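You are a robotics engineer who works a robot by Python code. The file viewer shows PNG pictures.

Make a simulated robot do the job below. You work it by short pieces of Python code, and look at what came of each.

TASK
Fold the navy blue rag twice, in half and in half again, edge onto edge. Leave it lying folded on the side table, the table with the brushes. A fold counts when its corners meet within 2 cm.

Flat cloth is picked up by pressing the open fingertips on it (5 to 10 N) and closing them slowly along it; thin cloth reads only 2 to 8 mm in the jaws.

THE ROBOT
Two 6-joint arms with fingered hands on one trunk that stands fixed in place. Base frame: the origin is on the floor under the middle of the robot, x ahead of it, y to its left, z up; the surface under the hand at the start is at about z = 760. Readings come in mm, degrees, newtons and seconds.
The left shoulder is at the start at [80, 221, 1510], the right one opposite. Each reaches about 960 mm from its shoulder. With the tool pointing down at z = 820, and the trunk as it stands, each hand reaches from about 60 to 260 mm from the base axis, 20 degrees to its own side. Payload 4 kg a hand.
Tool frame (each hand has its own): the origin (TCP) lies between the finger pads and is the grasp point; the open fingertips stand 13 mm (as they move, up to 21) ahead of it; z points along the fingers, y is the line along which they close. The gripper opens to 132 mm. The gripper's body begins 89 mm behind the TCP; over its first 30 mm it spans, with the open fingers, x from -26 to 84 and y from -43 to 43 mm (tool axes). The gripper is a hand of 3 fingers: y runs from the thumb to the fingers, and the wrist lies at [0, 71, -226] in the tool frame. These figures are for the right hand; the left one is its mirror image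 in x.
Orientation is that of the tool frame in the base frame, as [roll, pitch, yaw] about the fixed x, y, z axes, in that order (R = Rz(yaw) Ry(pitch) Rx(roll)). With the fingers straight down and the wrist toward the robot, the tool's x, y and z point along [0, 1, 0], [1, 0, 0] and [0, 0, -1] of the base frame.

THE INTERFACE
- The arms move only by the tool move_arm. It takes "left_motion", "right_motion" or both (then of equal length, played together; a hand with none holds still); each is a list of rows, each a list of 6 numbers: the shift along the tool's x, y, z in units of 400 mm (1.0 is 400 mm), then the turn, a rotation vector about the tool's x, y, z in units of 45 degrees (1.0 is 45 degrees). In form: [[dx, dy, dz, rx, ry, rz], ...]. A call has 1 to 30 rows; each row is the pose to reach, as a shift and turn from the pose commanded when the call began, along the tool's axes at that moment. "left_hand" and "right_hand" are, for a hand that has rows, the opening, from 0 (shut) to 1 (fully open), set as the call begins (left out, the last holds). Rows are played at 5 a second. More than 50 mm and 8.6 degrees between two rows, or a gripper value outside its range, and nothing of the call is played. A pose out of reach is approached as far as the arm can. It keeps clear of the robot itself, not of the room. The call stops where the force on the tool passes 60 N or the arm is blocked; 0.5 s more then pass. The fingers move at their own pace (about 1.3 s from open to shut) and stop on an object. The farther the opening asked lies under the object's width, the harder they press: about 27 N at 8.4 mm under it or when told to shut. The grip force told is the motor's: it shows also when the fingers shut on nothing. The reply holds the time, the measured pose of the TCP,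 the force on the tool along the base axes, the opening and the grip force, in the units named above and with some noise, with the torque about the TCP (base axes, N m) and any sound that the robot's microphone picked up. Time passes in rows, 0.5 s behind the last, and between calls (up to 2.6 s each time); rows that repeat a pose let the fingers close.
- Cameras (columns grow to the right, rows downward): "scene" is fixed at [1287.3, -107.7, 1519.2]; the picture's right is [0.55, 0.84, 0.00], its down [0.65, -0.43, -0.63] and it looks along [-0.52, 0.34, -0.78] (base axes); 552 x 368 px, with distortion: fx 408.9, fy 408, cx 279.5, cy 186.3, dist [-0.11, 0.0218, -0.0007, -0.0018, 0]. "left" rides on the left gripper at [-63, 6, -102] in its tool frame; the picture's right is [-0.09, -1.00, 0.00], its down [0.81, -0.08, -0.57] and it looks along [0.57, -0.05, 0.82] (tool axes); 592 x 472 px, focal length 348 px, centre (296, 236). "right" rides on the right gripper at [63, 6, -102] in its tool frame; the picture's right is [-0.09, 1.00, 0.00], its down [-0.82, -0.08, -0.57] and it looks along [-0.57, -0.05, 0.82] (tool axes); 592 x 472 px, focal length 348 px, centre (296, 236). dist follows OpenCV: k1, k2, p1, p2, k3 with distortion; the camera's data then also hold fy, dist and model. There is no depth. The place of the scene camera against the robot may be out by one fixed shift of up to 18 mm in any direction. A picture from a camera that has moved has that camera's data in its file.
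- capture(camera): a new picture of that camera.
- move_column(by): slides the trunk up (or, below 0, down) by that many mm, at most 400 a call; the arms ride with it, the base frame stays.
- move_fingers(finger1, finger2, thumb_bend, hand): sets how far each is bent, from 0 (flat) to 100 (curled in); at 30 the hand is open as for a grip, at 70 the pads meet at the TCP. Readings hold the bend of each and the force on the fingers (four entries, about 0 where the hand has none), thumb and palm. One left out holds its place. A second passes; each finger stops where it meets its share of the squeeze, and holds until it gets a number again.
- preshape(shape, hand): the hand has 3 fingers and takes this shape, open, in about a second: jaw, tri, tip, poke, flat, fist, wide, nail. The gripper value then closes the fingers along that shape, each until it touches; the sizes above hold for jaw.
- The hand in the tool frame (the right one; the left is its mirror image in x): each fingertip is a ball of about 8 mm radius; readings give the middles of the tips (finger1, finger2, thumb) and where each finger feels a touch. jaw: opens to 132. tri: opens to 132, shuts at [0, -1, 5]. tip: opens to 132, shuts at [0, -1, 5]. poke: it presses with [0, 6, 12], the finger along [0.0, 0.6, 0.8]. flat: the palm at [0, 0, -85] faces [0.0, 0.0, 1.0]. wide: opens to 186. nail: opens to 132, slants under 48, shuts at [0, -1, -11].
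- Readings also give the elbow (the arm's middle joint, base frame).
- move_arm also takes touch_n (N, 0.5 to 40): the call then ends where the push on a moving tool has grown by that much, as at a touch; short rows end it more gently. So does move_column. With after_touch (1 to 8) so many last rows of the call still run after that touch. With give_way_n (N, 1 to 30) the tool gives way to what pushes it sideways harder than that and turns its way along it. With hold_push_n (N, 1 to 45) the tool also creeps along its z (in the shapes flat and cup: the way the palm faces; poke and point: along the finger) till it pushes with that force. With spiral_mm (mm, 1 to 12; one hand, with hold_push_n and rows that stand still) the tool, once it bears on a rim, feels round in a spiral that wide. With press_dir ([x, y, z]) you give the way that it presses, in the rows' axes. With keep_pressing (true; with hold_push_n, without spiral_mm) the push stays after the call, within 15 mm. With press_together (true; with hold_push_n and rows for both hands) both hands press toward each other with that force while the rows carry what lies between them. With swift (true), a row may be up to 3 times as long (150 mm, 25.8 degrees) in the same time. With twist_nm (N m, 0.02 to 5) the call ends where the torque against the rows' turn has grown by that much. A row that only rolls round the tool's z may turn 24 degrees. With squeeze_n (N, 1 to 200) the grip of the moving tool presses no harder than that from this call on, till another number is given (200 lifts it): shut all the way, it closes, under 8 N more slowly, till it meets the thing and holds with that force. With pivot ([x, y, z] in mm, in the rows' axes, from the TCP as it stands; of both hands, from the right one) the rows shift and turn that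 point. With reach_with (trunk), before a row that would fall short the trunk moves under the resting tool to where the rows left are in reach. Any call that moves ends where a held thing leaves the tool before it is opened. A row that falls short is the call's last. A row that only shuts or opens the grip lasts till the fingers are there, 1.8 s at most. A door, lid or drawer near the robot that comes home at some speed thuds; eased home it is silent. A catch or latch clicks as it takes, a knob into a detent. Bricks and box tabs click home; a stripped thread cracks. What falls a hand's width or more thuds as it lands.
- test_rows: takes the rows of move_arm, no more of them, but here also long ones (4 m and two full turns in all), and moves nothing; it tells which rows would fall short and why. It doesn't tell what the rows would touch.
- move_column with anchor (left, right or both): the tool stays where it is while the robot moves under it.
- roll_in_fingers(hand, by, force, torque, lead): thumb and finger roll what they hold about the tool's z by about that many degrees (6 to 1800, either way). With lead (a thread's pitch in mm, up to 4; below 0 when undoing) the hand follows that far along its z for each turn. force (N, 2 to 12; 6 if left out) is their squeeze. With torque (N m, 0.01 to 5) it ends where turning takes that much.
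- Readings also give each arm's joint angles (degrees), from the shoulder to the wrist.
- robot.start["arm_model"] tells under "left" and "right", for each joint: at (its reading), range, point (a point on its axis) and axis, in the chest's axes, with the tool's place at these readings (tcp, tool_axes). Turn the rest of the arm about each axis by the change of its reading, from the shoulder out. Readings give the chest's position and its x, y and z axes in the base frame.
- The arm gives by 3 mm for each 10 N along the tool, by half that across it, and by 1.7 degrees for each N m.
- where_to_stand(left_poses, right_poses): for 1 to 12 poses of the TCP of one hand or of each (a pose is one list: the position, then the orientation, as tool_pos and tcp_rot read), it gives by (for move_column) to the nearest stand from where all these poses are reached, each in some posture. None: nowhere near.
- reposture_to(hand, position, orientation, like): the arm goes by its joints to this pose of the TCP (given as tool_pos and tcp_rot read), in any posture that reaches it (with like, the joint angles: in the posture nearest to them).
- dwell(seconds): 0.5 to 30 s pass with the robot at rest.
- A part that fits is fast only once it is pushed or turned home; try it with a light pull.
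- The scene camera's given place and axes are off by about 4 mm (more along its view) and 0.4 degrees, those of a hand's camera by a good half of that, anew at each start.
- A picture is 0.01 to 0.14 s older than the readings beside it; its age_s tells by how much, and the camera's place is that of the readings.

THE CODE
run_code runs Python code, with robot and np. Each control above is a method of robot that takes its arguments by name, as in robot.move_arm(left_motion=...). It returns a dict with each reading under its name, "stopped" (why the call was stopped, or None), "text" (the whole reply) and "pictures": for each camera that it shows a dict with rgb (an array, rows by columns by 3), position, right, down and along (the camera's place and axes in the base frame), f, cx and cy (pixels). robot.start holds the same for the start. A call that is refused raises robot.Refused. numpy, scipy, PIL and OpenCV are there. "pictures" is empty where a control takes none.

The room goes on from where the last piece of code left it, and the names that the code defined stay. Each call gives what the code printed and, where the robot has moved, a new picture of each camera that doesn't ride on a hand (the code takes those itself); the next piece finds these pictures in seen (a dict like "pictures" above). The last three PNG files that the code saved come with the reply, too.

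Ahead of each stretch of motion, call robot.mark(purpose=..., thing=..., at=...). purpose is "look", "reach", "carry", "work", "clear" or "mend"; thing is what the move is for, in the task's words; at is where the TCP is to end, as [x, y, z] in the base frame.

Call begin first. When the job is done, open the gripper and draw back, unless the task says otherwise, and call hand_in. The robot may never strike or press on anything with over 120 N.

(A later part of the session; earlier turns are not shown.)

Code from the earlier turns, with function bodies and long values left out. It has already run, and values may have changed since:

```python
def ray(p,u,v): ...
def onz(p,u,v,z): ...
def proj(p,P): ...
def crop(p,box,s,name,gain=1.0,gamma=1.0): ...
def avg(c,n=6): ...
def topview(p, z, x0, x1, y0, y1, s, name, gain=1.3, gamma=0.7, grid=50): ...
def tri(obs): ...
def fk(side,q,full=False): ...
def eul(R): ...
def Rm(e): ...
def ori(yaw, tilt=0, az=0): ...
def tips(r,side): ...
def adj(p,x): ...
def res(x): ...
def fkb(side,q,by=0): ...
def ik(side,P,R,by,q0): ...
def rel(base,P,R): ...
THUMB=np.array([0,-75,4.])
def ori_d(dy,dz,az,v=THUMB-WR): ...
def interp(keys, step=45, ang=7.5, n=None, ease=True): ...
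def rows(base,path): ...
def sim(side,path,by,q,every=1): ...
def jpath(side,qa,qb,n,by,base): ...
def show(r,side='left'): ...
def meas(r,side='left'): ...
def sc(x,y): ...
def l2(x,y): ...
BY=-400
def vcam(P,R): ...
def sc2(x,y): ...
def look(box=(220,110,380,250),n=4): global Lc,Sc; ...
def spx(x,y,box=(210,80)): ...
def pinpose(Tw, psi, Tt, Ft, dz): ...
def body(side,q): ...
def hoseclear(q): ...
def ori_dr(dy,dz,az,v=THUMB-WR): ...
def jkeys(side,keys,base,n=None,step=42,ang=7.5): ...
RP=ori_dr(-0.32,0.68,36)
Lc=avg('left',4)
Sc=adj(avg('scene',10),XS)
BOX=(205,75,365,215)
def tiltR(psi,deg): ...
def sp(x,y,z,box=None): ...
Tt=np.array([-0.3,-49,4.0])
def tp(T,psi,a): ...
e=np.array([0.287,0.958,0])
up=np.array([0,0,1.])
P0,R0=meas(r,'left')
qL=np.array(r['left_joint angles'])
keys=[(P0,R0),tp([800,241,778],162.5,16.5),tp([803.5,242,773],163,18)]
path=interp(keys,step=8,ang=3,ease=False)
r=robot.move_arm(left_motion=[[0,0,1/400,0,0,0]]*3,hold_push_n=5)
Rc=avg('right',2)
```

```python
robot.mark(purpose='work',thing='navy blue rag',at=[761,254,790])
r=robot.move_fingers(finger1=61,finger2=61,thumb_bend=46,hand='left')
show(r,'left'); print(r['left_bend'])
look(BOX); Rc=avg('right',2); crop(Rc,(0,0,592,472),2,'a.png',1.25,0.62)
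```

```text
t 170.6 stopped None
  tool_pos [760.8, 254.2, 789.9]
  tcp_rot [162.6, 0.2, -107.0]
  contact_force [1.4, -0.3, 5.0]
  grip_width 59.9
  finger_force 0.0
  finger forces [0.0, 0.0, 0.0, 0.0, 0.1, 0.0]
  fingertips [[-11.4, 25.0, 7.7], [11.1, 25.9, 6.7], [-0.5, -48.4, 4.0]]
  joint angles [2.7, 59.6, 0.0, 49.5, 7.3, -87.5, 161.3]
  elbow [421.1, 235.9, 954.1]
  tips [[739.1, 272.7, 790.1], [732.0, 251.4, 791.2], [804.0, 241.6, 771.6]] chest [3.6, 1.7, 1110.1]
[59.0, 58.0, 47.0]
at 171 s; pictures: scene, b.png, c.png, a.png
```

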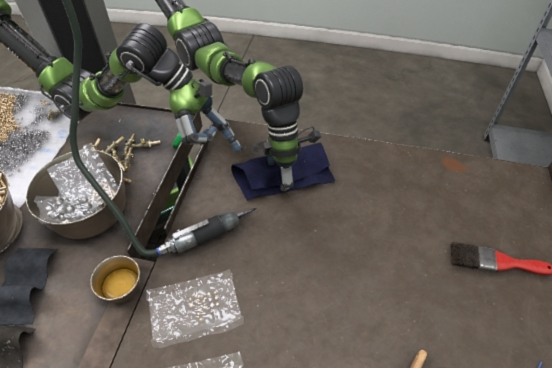

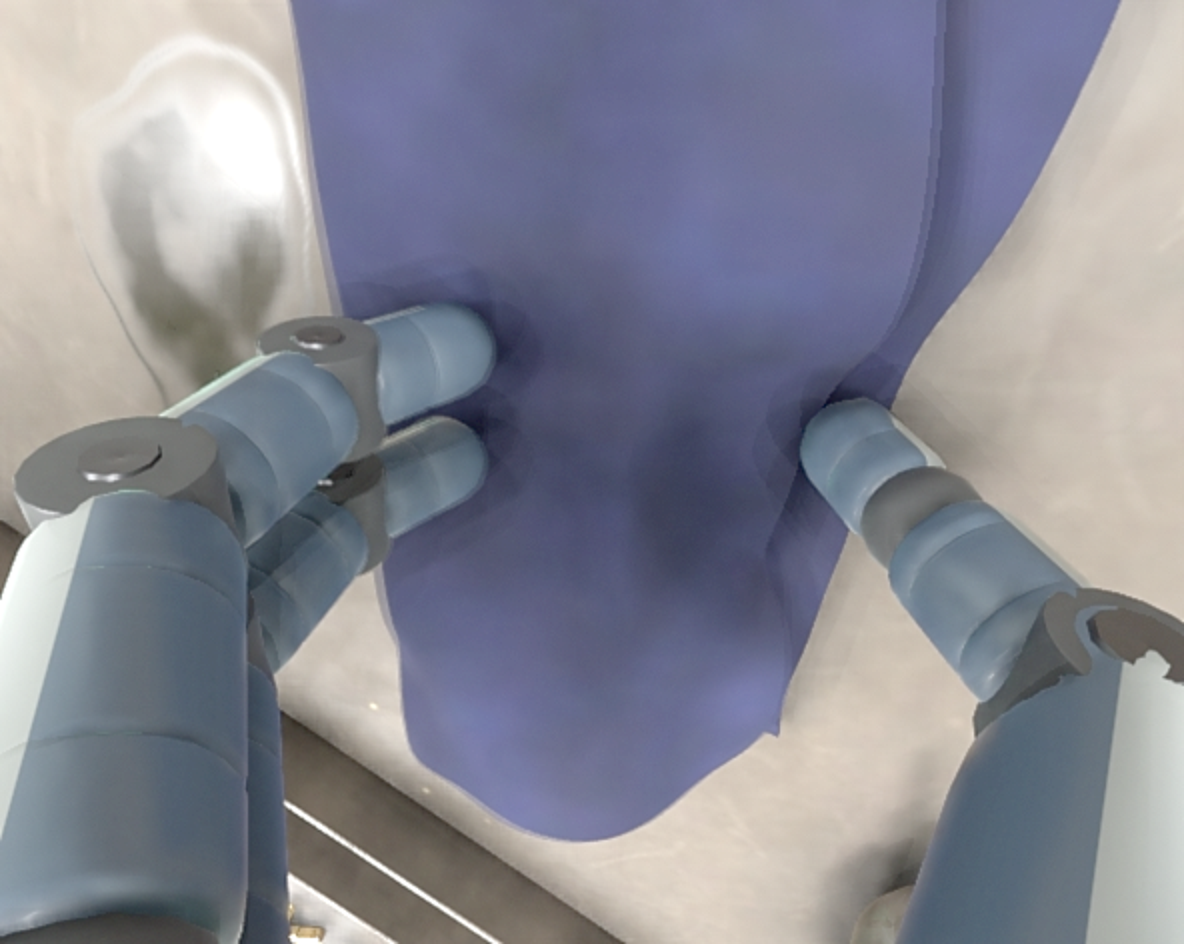

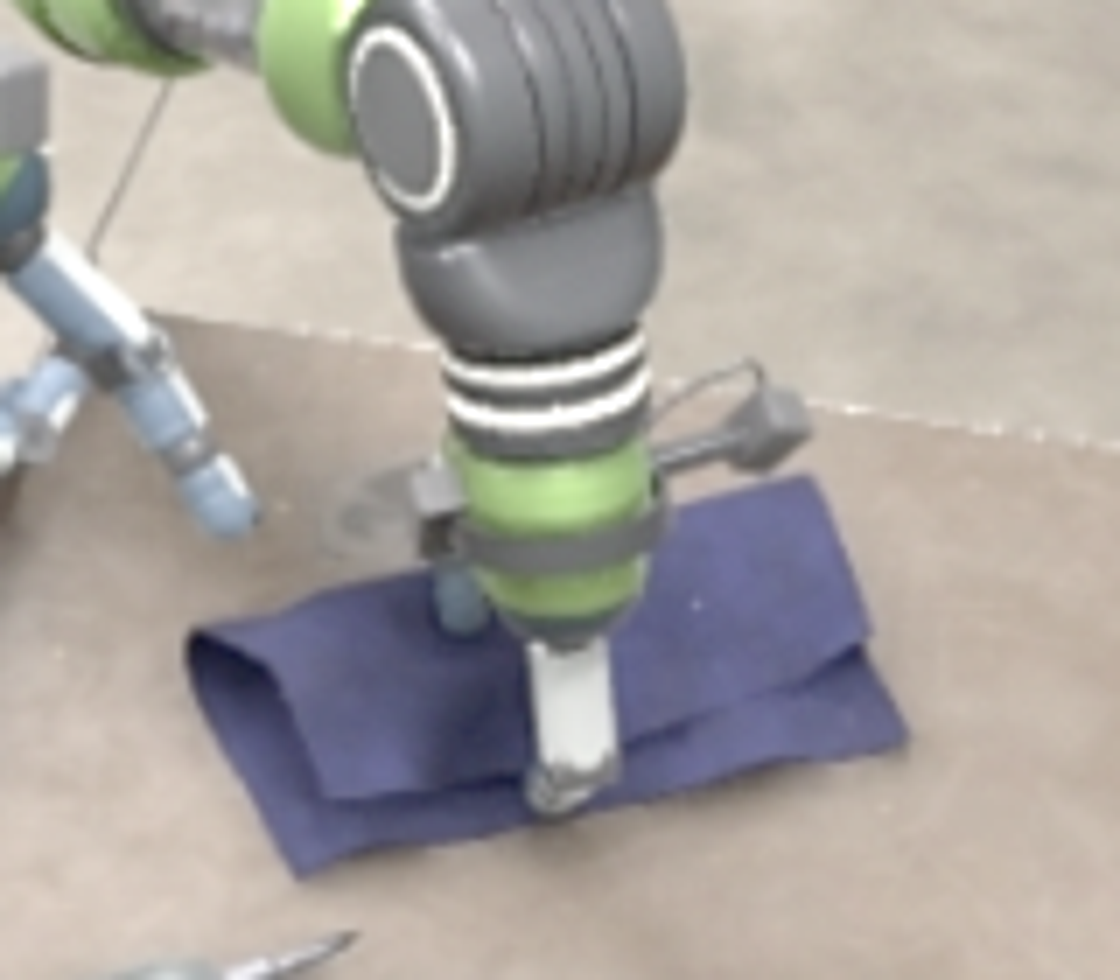

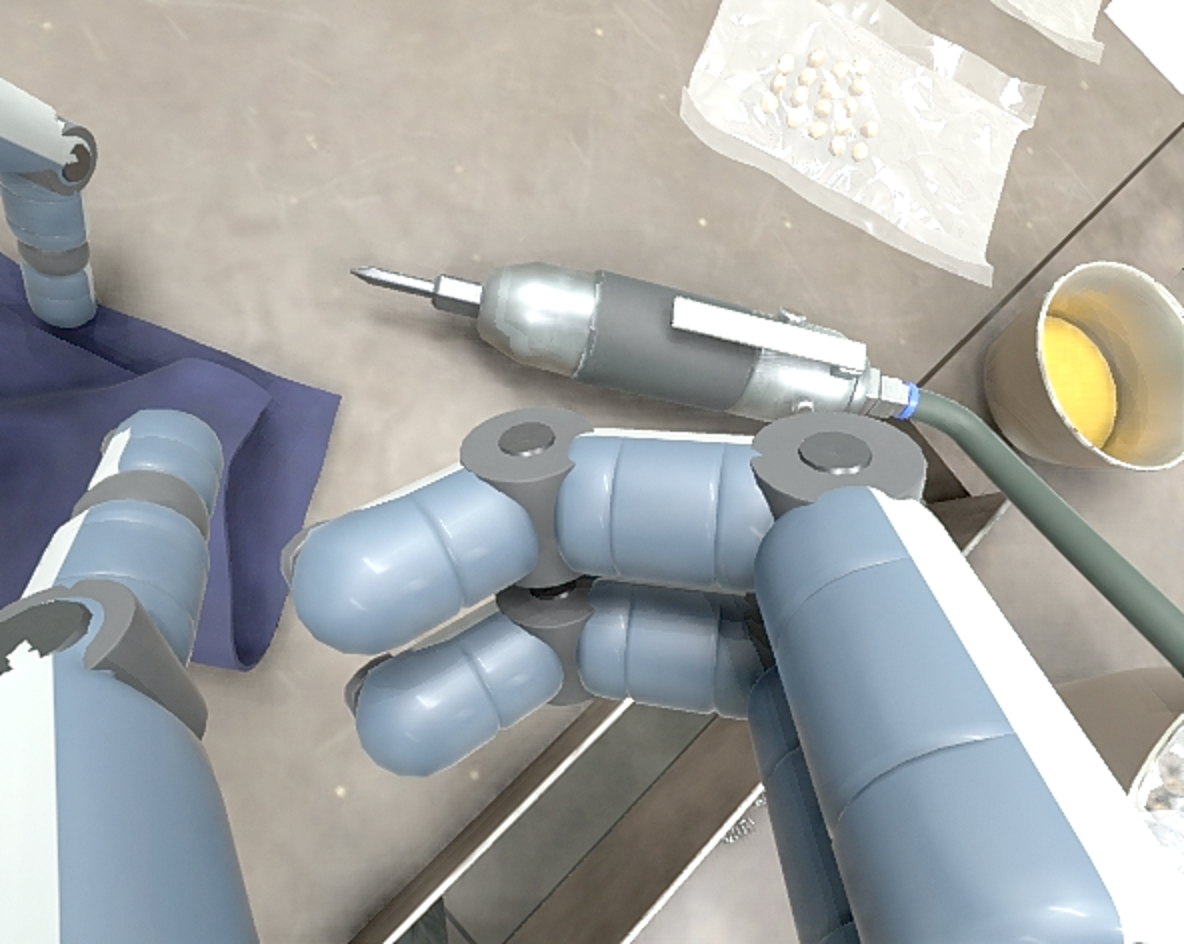

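```python
C_=tri([(Sc,*spx(303,878,BOX[:2])),(Rc,*l2(340,397))]); print('C',C_)
D_=tri([(Sc,*spx(325,797,BOX[:2])),(Rc,*l2(271,398))]); print('D',D_)
B_=sp(908,740,763); print('B',B_)
e=(B_-C_[0]); e[2]=0; e/=np.linalg.norm(e); n=np.array([e[1],-e[0],0]); O=C_[0].copy()
def cf(p): p=np.array(p)-O; return np.array([p@e,p@n,p[2]+O[2]]).round(1)
print(e,'B',cf(B_),'D',cf(D_[0]))
for z in (770,780,790): print('A',cf(sp(872,637,z)))
for z in (766,772,780):
    print(z,'L top edge',[cf(onz(Lc,*l2(*uv),z))[:2].tolist() for uv in [(942,10),(935,150),(915,280),(885,340),(835,388),(790,490)]])
    print(z,'S top edge',[cf(sp(*uv,z))[:2].tolist() for uv in [(800,678),(720,707),(640,737),(510,775),(420,790)]])
print('L bot edge',[cf(onz(Lc,*l2(*uv),763))[:2].tolist() for uv in [(1115,10),(1040,180),(985,262),(915,358),(895,400),(840,550),(778,733)]])
for z in (775,785): print('nose',[cf(onz(Lc,*l2(*uv),z))[:2].tolist() for uv in [(290,10),(312,180),(335,290),(385,600),(410,750)]])
print('tips',[cf(t).tolist() for t in tips(r,'left')])
topview(Sc,765,620,880,110,430,3.5,'d.png',1.4,0.62)
```

```text
C (array([785.3, 155.6, 762.5]), [0.5, 0.5])
D (array([775.6, 172.7, 784.5]), [1.0, 1.0])
B [847.7 360.6 763. ]
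[0.29119875 0.95666258 0.        ] B [214.3   0.  763. ] D [ 13.5 -14.3 784.5]
A [216.3 -42.5 770. ]
A [212.2 -34.4 780. ]
A [208.  -26.2 790. ]
766 L top edge [[151.8, -16.1], [135.0, -11.0], [116.0, -7.3], [105.1, -8.6], [94.5, -14.0], [70.7, -16.1]]
766 S top edge [[186.9, -34.6], [155.8, -29.8], [125.0, -24.5], [77.6, -20.7], [46.7, -22.8]]
772 L top edge [[151.7, -16.6], [135.7, -11.8], [117.6, -8.3], [107.4, -9.5], [97.2, -14.6], [74.6, -16.6]]
772 S top edge [[184.7, -29.9], [153.8, -25.0], [123.3, -19.8], [76.2, -16.0], [45.6, -18.1]]
780 L top edge [[151.6, -17.4], [136.7, -12.8], [119.9, -9.6], [110.3, -10.7], [100.9, -15.5], [79.8, -17.4]]
780 S top edge [[181.7, -23.4], [151.1, -18.6], [120.9, -13.4], [74.4, -9.7], [44.1, -11.7]]
L bot edge [[153.9, 5.2], [132.7, 5.0], [119.9, 2.3], [101.9, -2.3], [93.3, -2.9], [57.1, -2.3], [-6.3, -0.0]]
nose [[142.5, -113.2], [116.7, -113.2], [96.5, -111.2], [12.0, -107.5], [-53.8, -104.4]]
nose [[143.2, -105.6], [119.6, -105.6], [101.2, -103.8], [24.2, -100.5], [-35.8, -97.6]]
tips [[98.6, -78.3, 790.1], [76.1, -78.9, 791.2], [87.7, -7.2, 771.6]]
at 171 s; pictures: d.png
```

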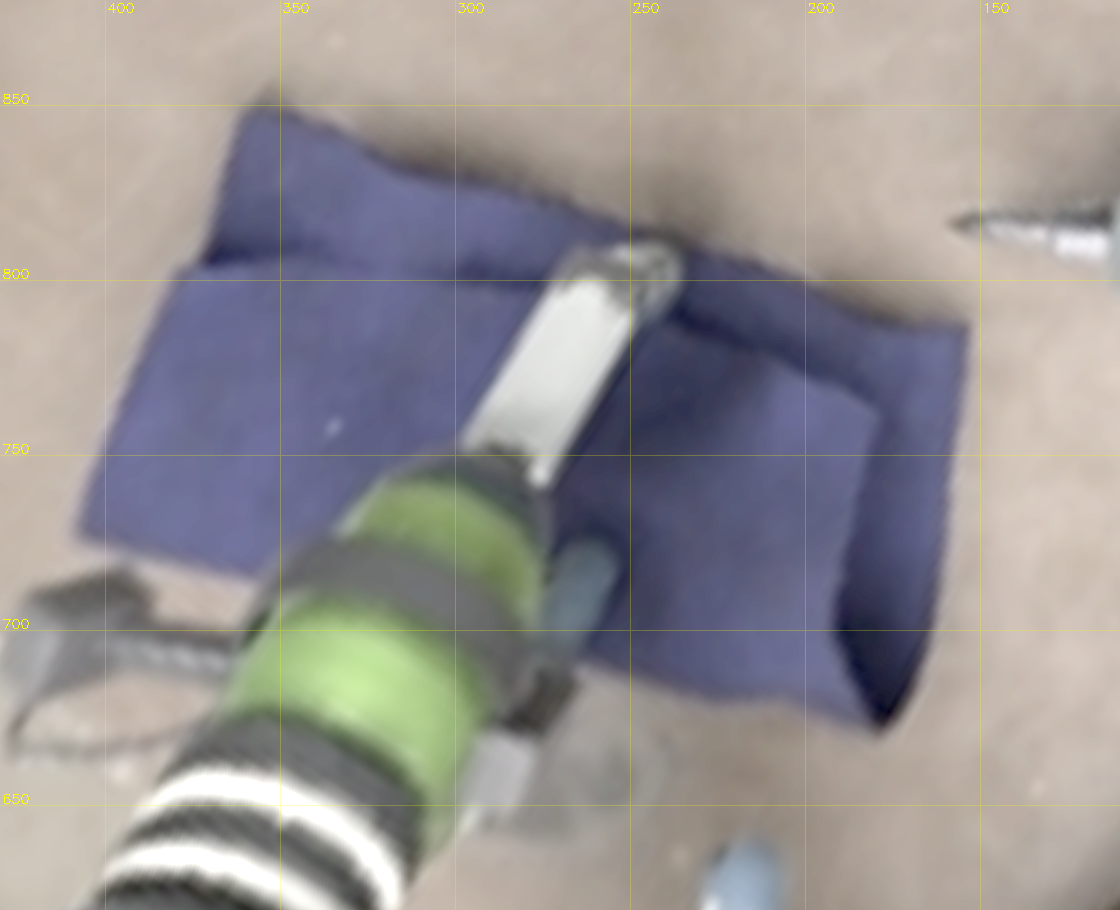

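```python
P0,R0=meas(r,'left'); qL=np.array(r['left_joint angles'])
Ff=np.mean(r['left_fingertips'][:2],0); F0=P0+R0@Ff
def fp(F,psi,a,Ff_=None): R=tiltR(psi,a); return (np.array(F,float)-R@(Ff if Ff_ is None else Ff_),R)
path=[fp(F0+[0,0,1.0],163,15.2),fp(F0+5*n-1*e+[0,0,1.0],163,14.5),fp(F0+11*n-2.6*e+[0,0,0.5],163,14.2),fp(F0+16*n-4*e,163,13.5)]
print([(p+R@Tt).round(1) for p,R in path]); sim('left',path,BY,qL,3)
robot.mark(purpose='work',thing='navy blue rag',at=path[-1][0].round().tolist())
r=robot.move_arm(left_motion=rows((P0,R0),path))
show(r,'left'); print(r['left_bend'])
look(BOX); Rc=avg('right',2); crop(Rc,(0,0,592,472),2,'a.png',1.25,0.62)
```

```text
[array([805.1, 241. , 775.2]), array([809.8, 238.5, 776.1]), array([815.1, 235.2, 776. ]), array([819.7, 232.3, 776.4])]
0 [761. 254. 792.] [  3.  59.   0.  52.   8. -87. 161.] err 0.0 elbow [418. 239. 947.] wrist [ 752.  257. 1028.]
3 [775. 246. 792.] [  2.  60.   0.  48.   9. -83. 161.] err 0.0 elbow [423. 236. 957.] wrist [ 760.  250. 1028.]
t 172.5 stopped None
  tool_pos [774.2, 246.9, 788.6]
  tcp_rot [166.1, -0.1, -106.9]
  contact_force [0.4, -0.2, 0.3]
  grip_width 57.5
  finger_force 0.1
  finger forces [0.0, 0.1, 0.0, 0.1, 0.0, 0.0]
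  fingertips [[-11.7, 22.7, 5.0], [12.1, 22.6, 4.6], [-0.5, -48.4, 4.0]]
  joint angles [2.5, 59.3, 0.0, 49.8, 8.5, -84.3, 161.6]
  elbow [422.1, 237.6, 949.9]
  tips [[755.4, 264.9, 789.2], [748.6, 242.0, 789.6], [818.4, 234.0, 773.1]] chest [4.3, 1.9, 1110.1]
["left joints allow a turn about the tool's z of: [40.0, -10.0]"]
[61.0, 61.0, 46.0]
at 173 s; pictures: scene, b.png, c.png, a.png
```

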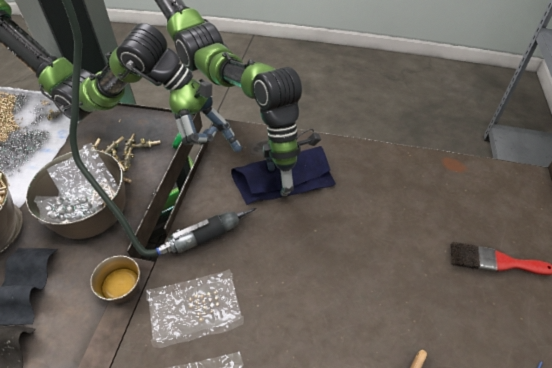

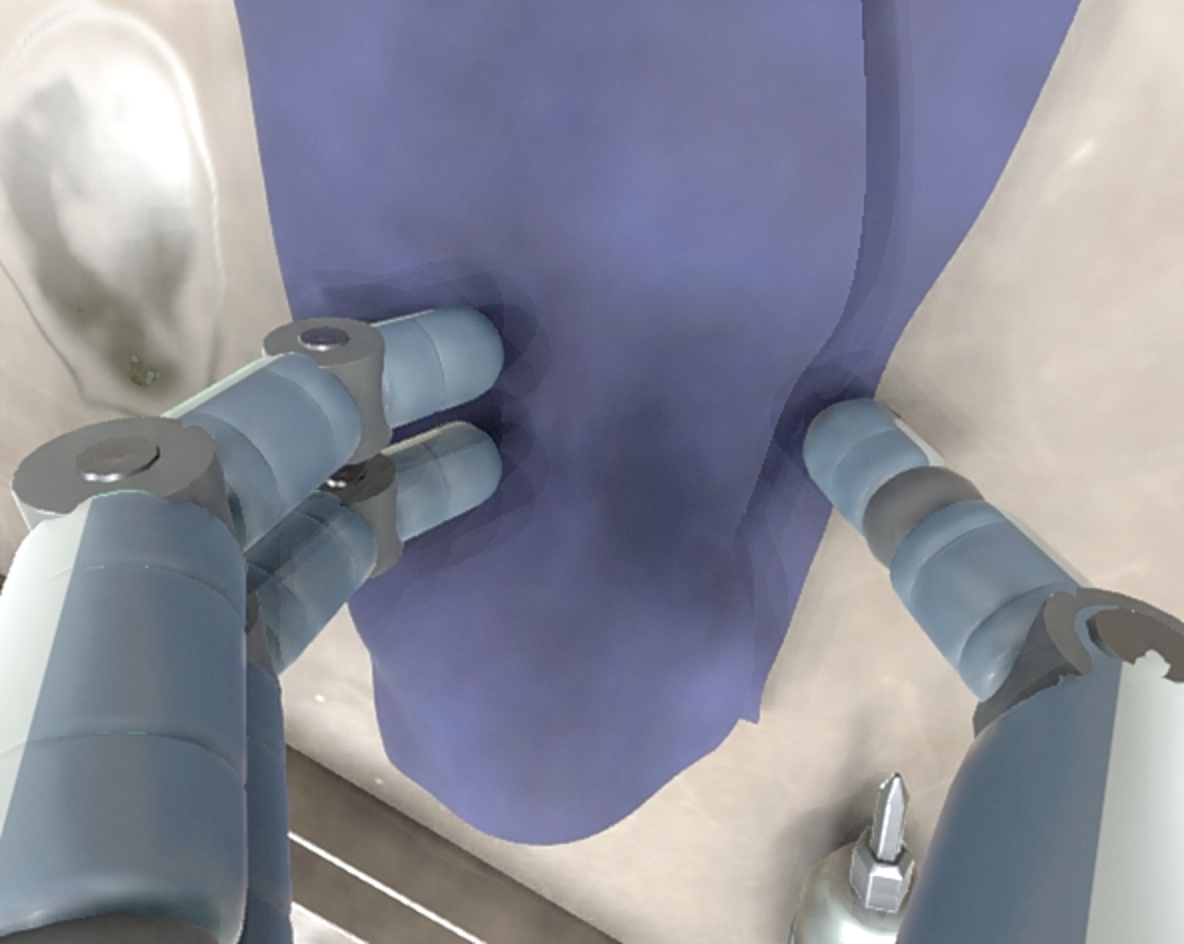

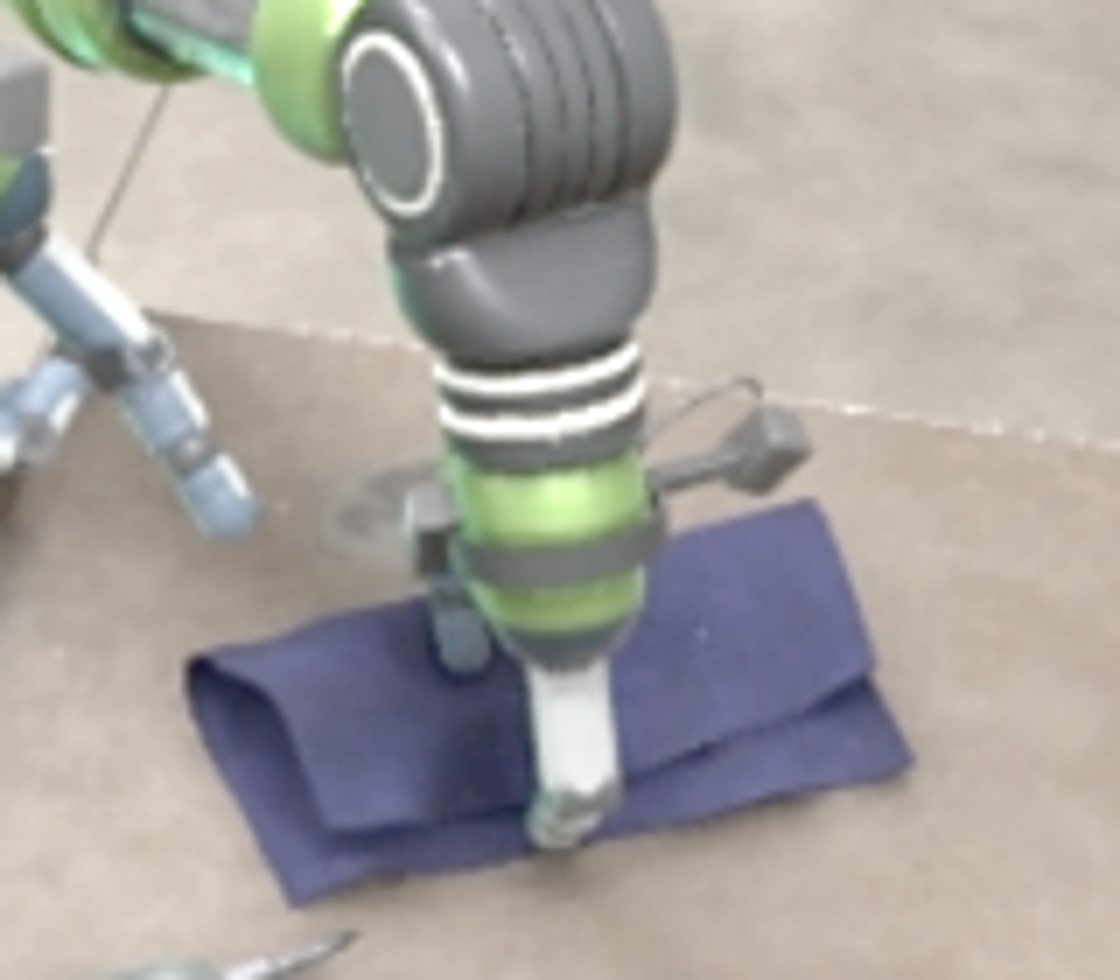

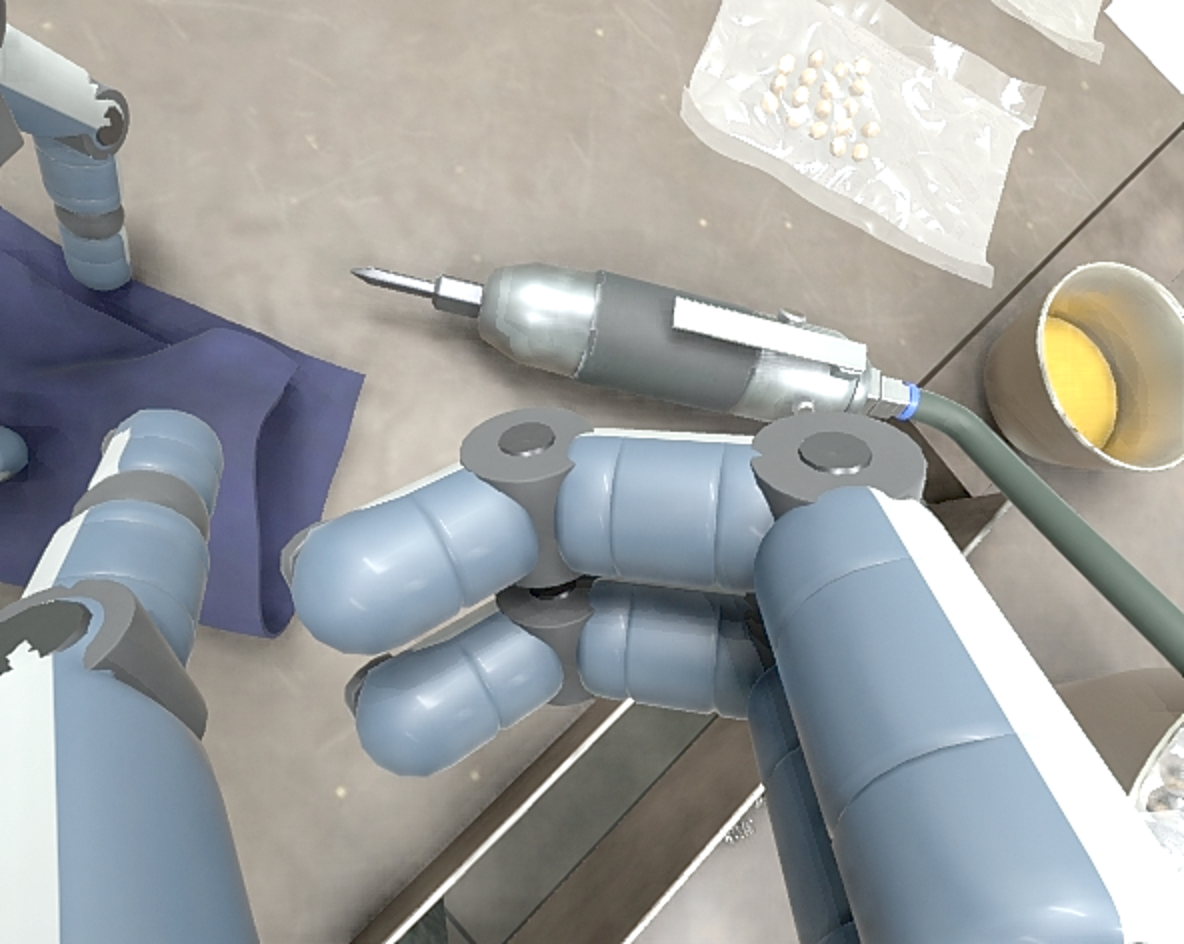

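```python
def frame(C,B):
    global O,e,n
    O=np.array(C,float); e=np.array(B,float)-O; e[2]=0; e/=np.linalg.norm(e); n=np.array([e[1],-e[0],0]); print('axis',np.degrees(np.arctan2(e[1],e[0])).round(1),'C',O.round(1),'B',np.array(B).round(1),cf(B))
C_=tri([(Sc,*spx(293,907,BOX[:2])),(Rc,*l2(364,376))]); D_=tri([(Sc,*spx(332,831,BOX[:2])),(Rc,*l2(298,367))])
frame(C_[0],sp(914,763,763)); print('D',cf(D_[0]),D_[1])
for z in (770,780,790): print('A',cf(sp(876,668,z)))
for z in (772,784):
    print(z,'L top edge',[cf(onz(Lc,*l2(*uv),z))[:2].tolist() for uv in [(862,10),(865,150),(857,270),(830,340),(790,390),(748,500)]])
    print(z,'S top edge',[cf(sp(*uv,z))[:2].tolist() for uv in [(800,708),(720,738),(640,768),(510,808),(420,824)]])
print('L bot edge',[cf(onz(Lc,*l2(*uv),763))[:2].tolist() for uv in [(1077,10),(1010,160),(960,250),(905,335),(877,392),(832,512),(758,722)]])
print('tips',[cf(t).tolist() for t in tips(r,'left')])
```

```text
axis 73.3 C [794.4 147.5 763.2] B [856.9 355.9 763. ] [217.6  -0.  763. ]
D [ 17.  -11.6 783.3] [0.3, 0.3]
A [217.8 -38.7 770. ]
A [213.7 -30.7 780. ]
A [209.5 -22.7 790. ]
772 L top edge [[152.1, -19.2], [135.7, -13.8], [118.7, -9.9], [106.6, -10.7], [96.2, -14.8], [71.1, -16.8]]
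772 S top edge [[185.3, -27.3], [154.5, -22.2], [124.3, -17.3], [77.5, -13.1], [47.0, -14.9]]
784 L top edge [[152.1, -20.0], [137.4, -15.2], [122.1, -11.7], [111.3, -12.4], [102.0, -16.1], [79.4, -17.9]]
784 S top edge [[180.8, -17.9], [150.5, -12.9], [120.9, -8.1], [74.8, -4.0], [44.8, -5.7]]
L bot edge [[154.7, 8.9], [135.7, 8.1], [121.9, 6.1], [106.4, 2.6], [94.7, 1.5], [66.2, 1.2], [-5.4, 1.7]]
tips [[101.2, -71.1, 789.2], [77.4, -71.0, 789.6], [89.7, -1.9, 773.1]]
at 173 s; pictures: none, as the robot has not moved
```

```python
def dens(pts,k=12):
    from scipy.interpolate import splprep,splev
    pts=np.array(pts,float); tck,u=splprep(pts.T,s=0,k=min(2,len(pts)-1)); return np.array(splev(np.linspace(0,1,k*len(pts)),tck)).T
Sb=[(293,907),(255,830),(215,750),(192,705),(186,678)]
St=[(188,668),(200,657),(230,673),(265,695),(290,735),(305,775),(332,831)]
Rt=dens([(280,632),(272,636),(262,625),(259,580),(257,530),(255,470),(262,430),(280,400),(298,367)],30)
for s in Sb: print('bottom',cf(sp(*s,763)),cf(sp(*s,775)))
for s in St:
    res=[tri([(Sc,*spx(*s,BOX[:2])),(Rc,*l2(*u))]) for u in Rt]
    er=np.array([sum(x[1]) for x in res]); i=er.argmin(); print(s,Rt[i].round(),cf(res[i][0]),er[i])
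print('nose R',[cf(onz(Rc,*l2(272,636),z)) for z in (768,775,782,790)])
print('nose R2',[cf(onz(Rc,*l2(205,627),z)) for z in (768,775,782,790)])
print('nose R3',[cf(onz(Rc,*l2(10,583),z)) for z in (768,775,782,790)])
```

```text
bottom [-3.00e-01 -1.00e-01  7.63e+02] [ -1.8   8.8 775. ]
bottom [ -4.9 -34.9 763. ] [ -6.3 -25.5 775. ]
bottom [-10.2 -72.6 763. ] [-11.4 -62.7 775. ]
bottom [-13.4 -94.7 763. ] [-14.6 -84.5 775. ]
bottom [ -12.7 -107.6  763. ] [-13.9 -97.  775. ]
(188, 668) [274. 636.] [-13.1 -94.9 782.2] 0.2
(200, 657) [260. 622.] [ -8.9 -91.6 790.2] 0.0
(230, 673) [259. 559.] [ -1.8 -74.3 798.6] 0.0
(265, 695) [255. 493.] [  6.4 -56.9 804. ] 0.0
(290, 735) [255. 475.] [ 12.5 -50.9 788.3] 0.0
(305, 775) [255. 488.] [ 16.7 -53.1 763.2] 0.0
(332, 831) [255. 488.] [ 24.1 -51.1 732.1] 0.0
nose R [array([-10.7, -96.6, 768. ]), array([-11.7, -95.9, 775. ]), array([-12.6, -95.2, 782. ]), array([-13.7, -94.4, 790. ])]
nose R2 [array([   9.6, -101. ,  768. ]), array([   8.1, -100.1,  775. ]), array([  6.6, -99.3, 782. ]), array([  4.9, -98.3, 790. ])]
nose R3 [array([  67.1, -107.7,  768. ]), array([  64. , -106.7,  775. ]), array([  61. , -105.7,  782. ]), array([  57.5, -104.5,  790. ])]
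at 173 s; pictures: none, as the robot has not moved
```

```python
PR,RR=meas(r,'right'); qR=np.array(r['right_joint angles'])
Tp=O+15*e-85*n; Tp[2]=773; print(Tp)
for name,Rr in [('RP',RP),('RR',RR),('az30',ori_dr(-0.32,0.68,30)),('az24',ori_dr(-0.32,0.68,24))]:
    q,er=ik('right',Tp-Rr@THUMB,Rr,BY,qR); pts=fkb('right',q,BY)[2]
    print(name,q.round(),round(er,1),hoseclear(q),'elbow',pts[3].round(),'fore',pts[4].round(),'wrist',pts[5].round(),'TCP',(Tp-Rr@THUMB).round())
    print('   knuckle',(Tp-Rr@THUMB+Rr@np.array([[12,46,-50],[-12,46,-50],[0,20,-20],[0,0,-110]]).T.T[0]).round(), (Tp-Rr@THUMB+(Rr@np.array([[-12,46,-50],[-12,15,-25],[0,0,-110],[63,6,-102]]).T).T).round().tolist())
```

```text
[717.2915688  186.28517549 773.        ]
RP [-31.  38.   0.  82.  11. -78.  93.] 0.0 (107, 12) elbow [302. -85. 838.] fore [399. -25. 860.] wrist [571.  80. 976.] TCP [724. 116. 800.]
   knuckle [702.  84. 856.] [[686.0, 76.0, 841.0], [700.0, 102.0, 814.0], [645.0, 131.0, 875.0], [694.0, 144.0, 913.0]]
RR [-31.  38.   0.  82.  11. -78.  92.] 0.0 (106, 12) elbow [301. -85. 838.] fore [399. -26. 859.] wrist [571.  79. 975.] TCP [724. 116. 799.]
   knuckle [702.  83. 856.] [[686.0, 76.0, 840.0], [700.0, 102.0, 813.0], [645.0, 130.0, 874.0], [694.0, 144.0, 912.0]]
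az30 [-33.  38.   0.  82.   5. -77.  99.] 0.0 (121, 18) elbow [297. -78. 838.] fore [392. -15. 860.] wrist [560.  96. 976.] TCP [717. 116. 800.]
   knuckle [692.  86. 856.] [[675.0, 80.0, 841.0], [691.0, 104.0, 814.0], [639.0, 139.0, 875.0], [690.0, 147.0, 913.0]]
az24 [-35.  38.   0.  81.  -0. -76. 106.] 0.0 (125, 18) elbow [294. -70. 840.] fore [387.  -4. 861.] wrist [552. 113. 976.] TCP [710. 117. 800.]
   knuckle [681.  89. 856.] [[664.0, 85.0, 841.0], [683.0, 107.0, 814.0], [635.0, 147.0, 875.0], [686.0, 150.0, 913.0]]
at 173 s; pictures: none, as the robot has not moved
```

```python
c,rad=body('right',qR); print(np.c_[c,rad].round())
def low(q,side='right'):
    c,rad=body(side,q); return round((c[:9,2]-rad[:9]).min())
print('now',low(qR))
PL,RL=meas(r,'left'); qL=np.array(r['left_joint angles']); cl,rl=body('left',qL)
def gap(qr,ql):
    c,rad=body('right',qr); cl,rl=body('left',ql); d=np.linalg.norm(c[:,None]-cl[None],axis=2)-rad[:,None]-rl[None]; return round(d.min())
for dy,dz,az in [(-0.32,0.68,36),(-0.32,0.8,36),(-0.32,0.86,36),(-0.32,0.9,36),(-0.32,0.86,45),(-0.32,0.86,55),(-0.32,0.9,55),(-0.2,0.9,45),(-0.2,0.9,60),(-0.1,0.9,55),(0,0.9,55),(0,0.93,65)]:
    Rr=ori_dr(dy,dz,az); P=Tp-Rr@THUMB
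    q,er=ik('right',P,Rr,BY,qR); pts=fkb('right',q,BY)[2]
    print((dy,dz,az),q.round(),round(er,1),hoseclear(q),'low',low(q),'gap',gap(q,qL),'wrist',pts[5].round(),'cam',(P+Rr@[63,6,-102]).round(),'fing',(P+Rr@[-12,15,-25]).round())
```

```text
[[ 132. -192. 1065.   60.]
 [ 175. -169. 1029.   60.]
 [ 217. -145.  993.   60.]
 [ 259. -122.  957.   60.]
 [ 302.  -99.  921.   60.]
 [ 344.  -75.  885.   60.]
 [ 344.  -75.  885.   55.]
 [ 378.  -56.  915.   55.]
 [ 413.  -38.  944.   55.]
 [ 447.  -19.  974.   55.]
 [ 481.    0. 1004.   55.]
 [ 516.   19. 1033.   55.]
 [ 550.   38. 1063.   55.]
 [ 584.   57. 1093.   55.]
 [ 619.   88. 1042.   45.]
 [ 659.  108.  992.   45.]
 [ 708.  122. 1030.   25.]
 [ 732.  164.  891.   10.]
 [ 752.   24.  938.   25.]
 [ 702.  151.  927.   12.]
 [ 717.   48.  962.   25.]]
now 825
(-0.32, 0.68, 36) [-31.  38.   0.  82.  11. -78.  93.] 0.0 (107, 12) low 778 gap 50 wrist [571.  80. 976.] cam [694. 144. 913.] fing [700. 102. 814.]
(-0.32, 0.8, 36) [-32.  45.   0.  73.  10. -85. 103.] 0.0 (103, 11) low 814 gap 28 wrist [ 600.  101. 1003.] cam [716. 149. 916.] fing [698. 105. 819.]
(-0.32, 0.86, 36) [-32.  50.   0.  66.   9. -87. 112.] 0.0 (101, 10) low 841 gap 17 wrist [ 620.  116. 1017.] cam [730. 149. 915.] fing [693. 108. 822.]
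(-0.32, 0.9, 36) [-32.  55.   0.  58.   8. -88. 122.] 0.0 (98, 10) low 866 gap 8 wrist [ 637.  128. 1026.] cam [739. 145. 913.] fing [687. 112. 824.]
(-0.32, 0.86, 45) [-30.  51.   0.  64.  14. -89. 102.] 0.0 (88, 10) low 844 gap 29 wrist [ 633.  102. 1017.] cam [735. 151. 915.] fing [706. 105. 822.]
(-0.32, 0.86, 55) [-28.  52.   0.  62.  19. -90.  92.] 0.0 (73, 10) low 852 gap 31 wrist [ 649.   88. 1017.] cam [741. 155. 915.] fing [720. 105. 822.]
(-0.32, 0.9, 55) [-29.  57.   0.  55.  17. -90. 102.] 0.0 (75, 10) low 876 gap 25 wrist [ 660.  105. 1026.] cam [751. 154. 913.] fing [713. 106. 824.]
(-0.2, 0.9, 45) [-30.  48.   0.  69.  14. -85. 115.] 0.0 (88, 11) low 827 gap 37 wrist [ 621.   91. 1009.] cam [730. 131. 909.] fing [691. 104. 812.]
(-0.2, 0.9, 60) [-27.  50.   0.  64.  23. -88.  99.] 0.0 (63, 10) low 841 gap 45 wrist [ 650.   69. 1009.] cam [744. 136. 909.] fing [713. 100. 812.]
(-0.1, 0.9, 55) [-27.  45.   0.  72.  23. -83. 108.] 0.0 (66, 11) low 812 gap 54 wrist [627.  57. 994.] cam [733. 119. 903.] fing [699.  98. 803.]
(0, 0.9, 55) [-26.  41.   0.  76.  26. -79. 111.] 0.0 (64, 11) low 795 gap 54 wrist [616.  42. 980.] cam [727. 105. 896.] fing [693.  97. 794.]
(0, 0.93, 65) [-24.  46.   0.  69.  31. -83. 106.] 0.0 (47, 11) low 816 gap 54 wrist [646.  34. 987.] cam [744. 107. 895.] fing [704.  95. 796.]
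at 173 s; pictures: none, as the robot has not moved
```

```python
RQ=ori_dr(-0.26,0.88,55)
def rp(T,R=None): R=RQ if R is None else R; return (np.array(T,float)-R@THUMB,R)
def cw(a,b,z): p=O+a*e+b*n; p[2]=z; return p
keys=[(PR,RR),rp(cw(19,-85,835)),rp(cw(20,-85,806)),rp(cw(17,-85,790)),rp(cw(14,-85,779))]
pr=interp(keys,step=22,ang=6)
q=qR
for P,R in pr:
    q,er=ik('right',P,R,BY,q); print((P+R@THUMB).round(),round(er,1),hoseclear(q)[0],low(q),gap(q,qL))
pl=[(PL+np.array([0,0,-3.0])*min(1,(i+1)/3)-0.8*n*min(1,(i+1)/2),RL) for i in range(len(pr))]
robot.mark(purpose='work',thing='navy blue rag',at=pr[-1][0].round().tolist())
r=robot.move_arm(left_motion=rows((PL,RL),pl),right_motion=rows((PR,RR),pr))
show(r,'left');show(r,'right')
```

```text
[734. 169. 885.] 0.0 49 831 34
[729. 176. 875.] 0.0 54 839 28
[724. 183. 862.] 0.0 56 849 23
[721. 188. 848.] 0.0 58 860 21
[718. 190. 833.] 0.0 57 870 24
[719. 191. 816.] 0.0 62 862 30
[718. 190. 798.] 0.0 67 855 33
[718. 187. 785.] 0.0 69 847 39
[717. 185. 779.] 0.0 70 844 42
t 174.9 stopped None
  tool_pos [774.7, 245.2, 786.9]
  tcp_rot [166.4, -0.2, -107.0]
  contact_force [0.4, -0.2, 3.1]
  grip_width 57.4
  finger_force 0.0
  finger forces [0.0, 0.0, 0.0, 0.0, 0.0, 0.0]
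  fingertips [[-11.7, 22.7, 5.0], [12.1, 22.6, 4.6], [-0.5, -48.4, 4.0]]
  joint angles [2.4, 58.9, 0.0, 50.4, 8.6, -84.1, 161.6]
  elbow [420.0, 238.3, 946.8]
  tips [[755.9, 263.2, 787.3], [749.1, 240.4, 787.8], [818.9, 232.1, 771.6]] chest [4.0, 1.8, 1110.1]
["left joints allow a turn about the tool's z of: [40.0, -10.0]", "right joints allow a turn about the tool's z of: [70.0, -80.0]"]
t 174.9 stopped None
  tool_pos [731.9, 114.8, 800.9]
  tcp_rot [163.2, -23.4, 19.6]
  contact_force [0.3, 0.3, -0.7]
  grip_width 57.5
  finger_force 0.1
  finger forces [0.1, 0.0, 0.1, 0.0, 0.0, 0.1]
  fingertips [[12.0, -21.7, -44.1], [-12.0, -22.1, -43.8], [0.1, -75.0, 3.7]]
  joint angles [-28.3, 50.3, 0.0, 66.5, 19.5, -90.0, 98.5]
  elbow [356.2, -71.9, 897.9]
  tips [[717.6, 145.3, 838.7], [696.9, 138.2, 828.8], [717.7, 184.8, 777.8]] chest [4.0, 1.8, 1110.1]
["left joints allow a turn about the tool's z of: [40.0, -10.0]", "right joints allow a turn about the tool's z of: [70.0, -80.0]"]
at 175 s; pictures: scene
```

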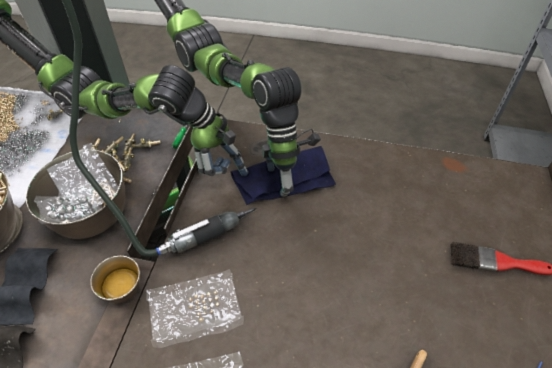

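```python
look(BOX); Rc=avg('right',2); crop(Rc,(0,0,592,472),2,'a.png',1.25,0.62)
```

```text
at 175 s; pictures: b.png, c.png, a.png
```

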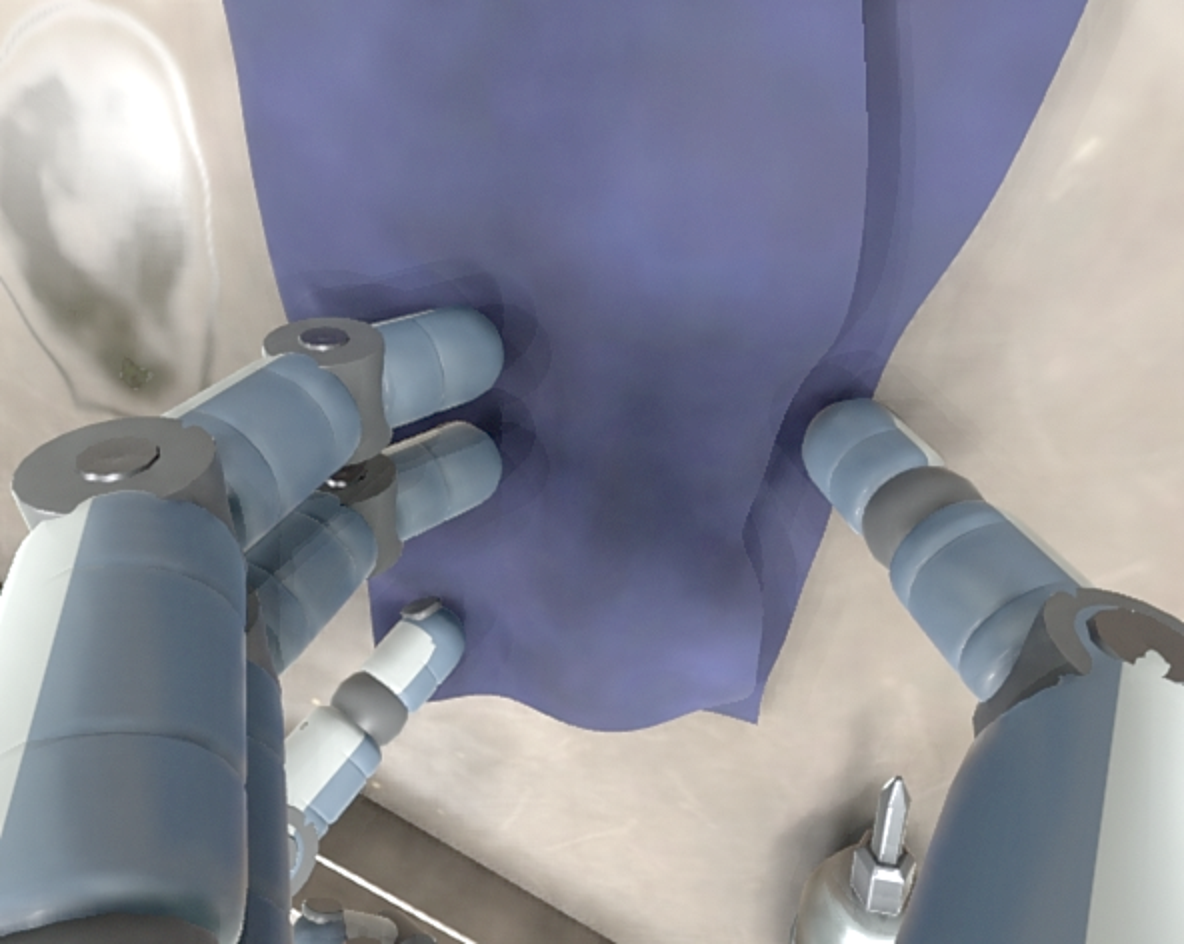

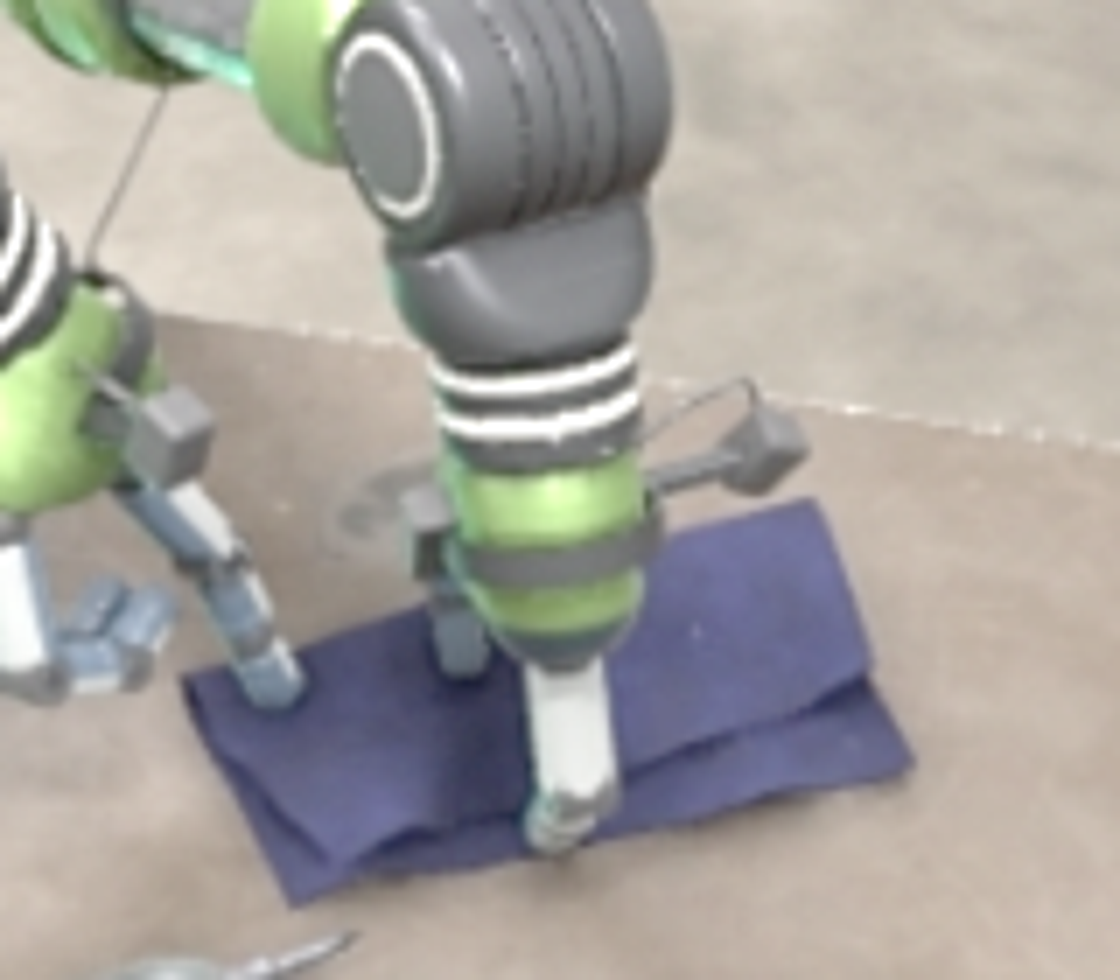

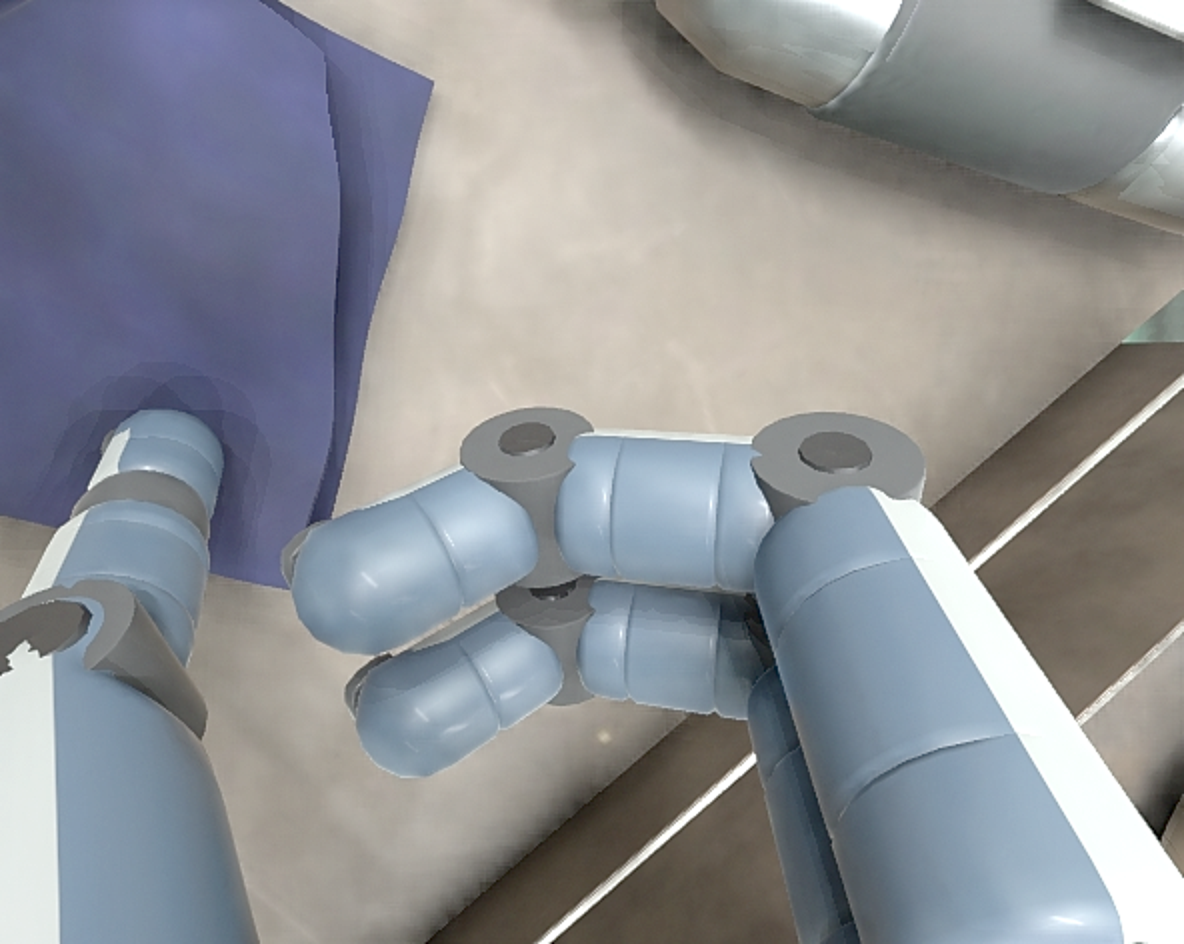

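```python
PR,RR=meas(r,'right')
pr=[(PR-1.5*e+[0,0,-2.0],RR),(PR-2.5*e+[0,0,-4.0],RR),(PR-2.5*e+[0,0,-4.5],RR),(PR-2.5*e+[0,0,-4.5],RR),(PR-2.5*e+[0,0,-4.5],RR)]
dn=(RR.T@np.array([0,0,-1.])).tolist()
robot.mark(purpose='work',thing='navy blue rag',at=pr[-1][0].round().tolist())
r=robot.move_arm(right_motion=rows((PR,RR),pr),hold_push_n=8,press_dir=dn,keep_pressing=True)
show(r,'right');show(r,'left')
look(BOX); Rc=avg('right',2); crop(Rc,(0,0,592,472),2,'a.png',1.25,0.62)
```

```text
t 176.0 stopped None
  tool_pos [729.6, 113.7, 794.0]
  tcp_rot [164.7, -23.9, 18.7]
  contact_force [1.3, -0.2, 6.9]
  grip_width 57.9
  finger_force 0.1
  finger forces [0.0, 0.0, 0.0, 0.0, 0.1, 0.0]
  fingertips [[12.0, -21.7, -44.1], [-12.0, -22.1, -43.8], [0.3, -76.7, 4.0]]
  joint angles [-27.8, 49.2, 0.0, 67.0, 20.6, -88.9, 98.4]
  elbow [354.7, -77.7, 894.0]
  tips [[715.4, 143.3, 832.5], [694.7, 136.6, 822.4], [715.7, 186.0, 772.1]] chest [2.8, -0.4, 1110.0]
["right joints allow a turn about the tool's z of: [70.0, -80.0]"]
t 176.0 stopped None
  tool_pos [773.2, 244.3, 786.8]
  tcp_rot [166.3, -0.2, -107.0]
  contact_force [0.9, 0.0, 2.0]
  grip_width 57.5
  finger_force 0.1
  finger forces [0.1, 0.0, 0.0, 0.1, 0.0, 0.0]
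  fingertips [[-11.7, 22.7, 5.0], [12.1, 22.6, 4.6], [-0.5, -48.4, 4.0]]
  joint angles [2.5, 58.9, 0.0, 50.3, 8.6, -84.1, 161.6]
  elbow [420.0, 238.3, 946.8]
  tips [[754.4, 262.3, 787.3], [747.6, 239.5, 787.7], [817.4, 231.3, 771.4]] chest [2.8, -0.4, 1110.0]
["right joints allow a turn about the tool's z of: [70.0, -80.0]"]
at 176 s; pictures: scene, b.png, c.png, a.png
```

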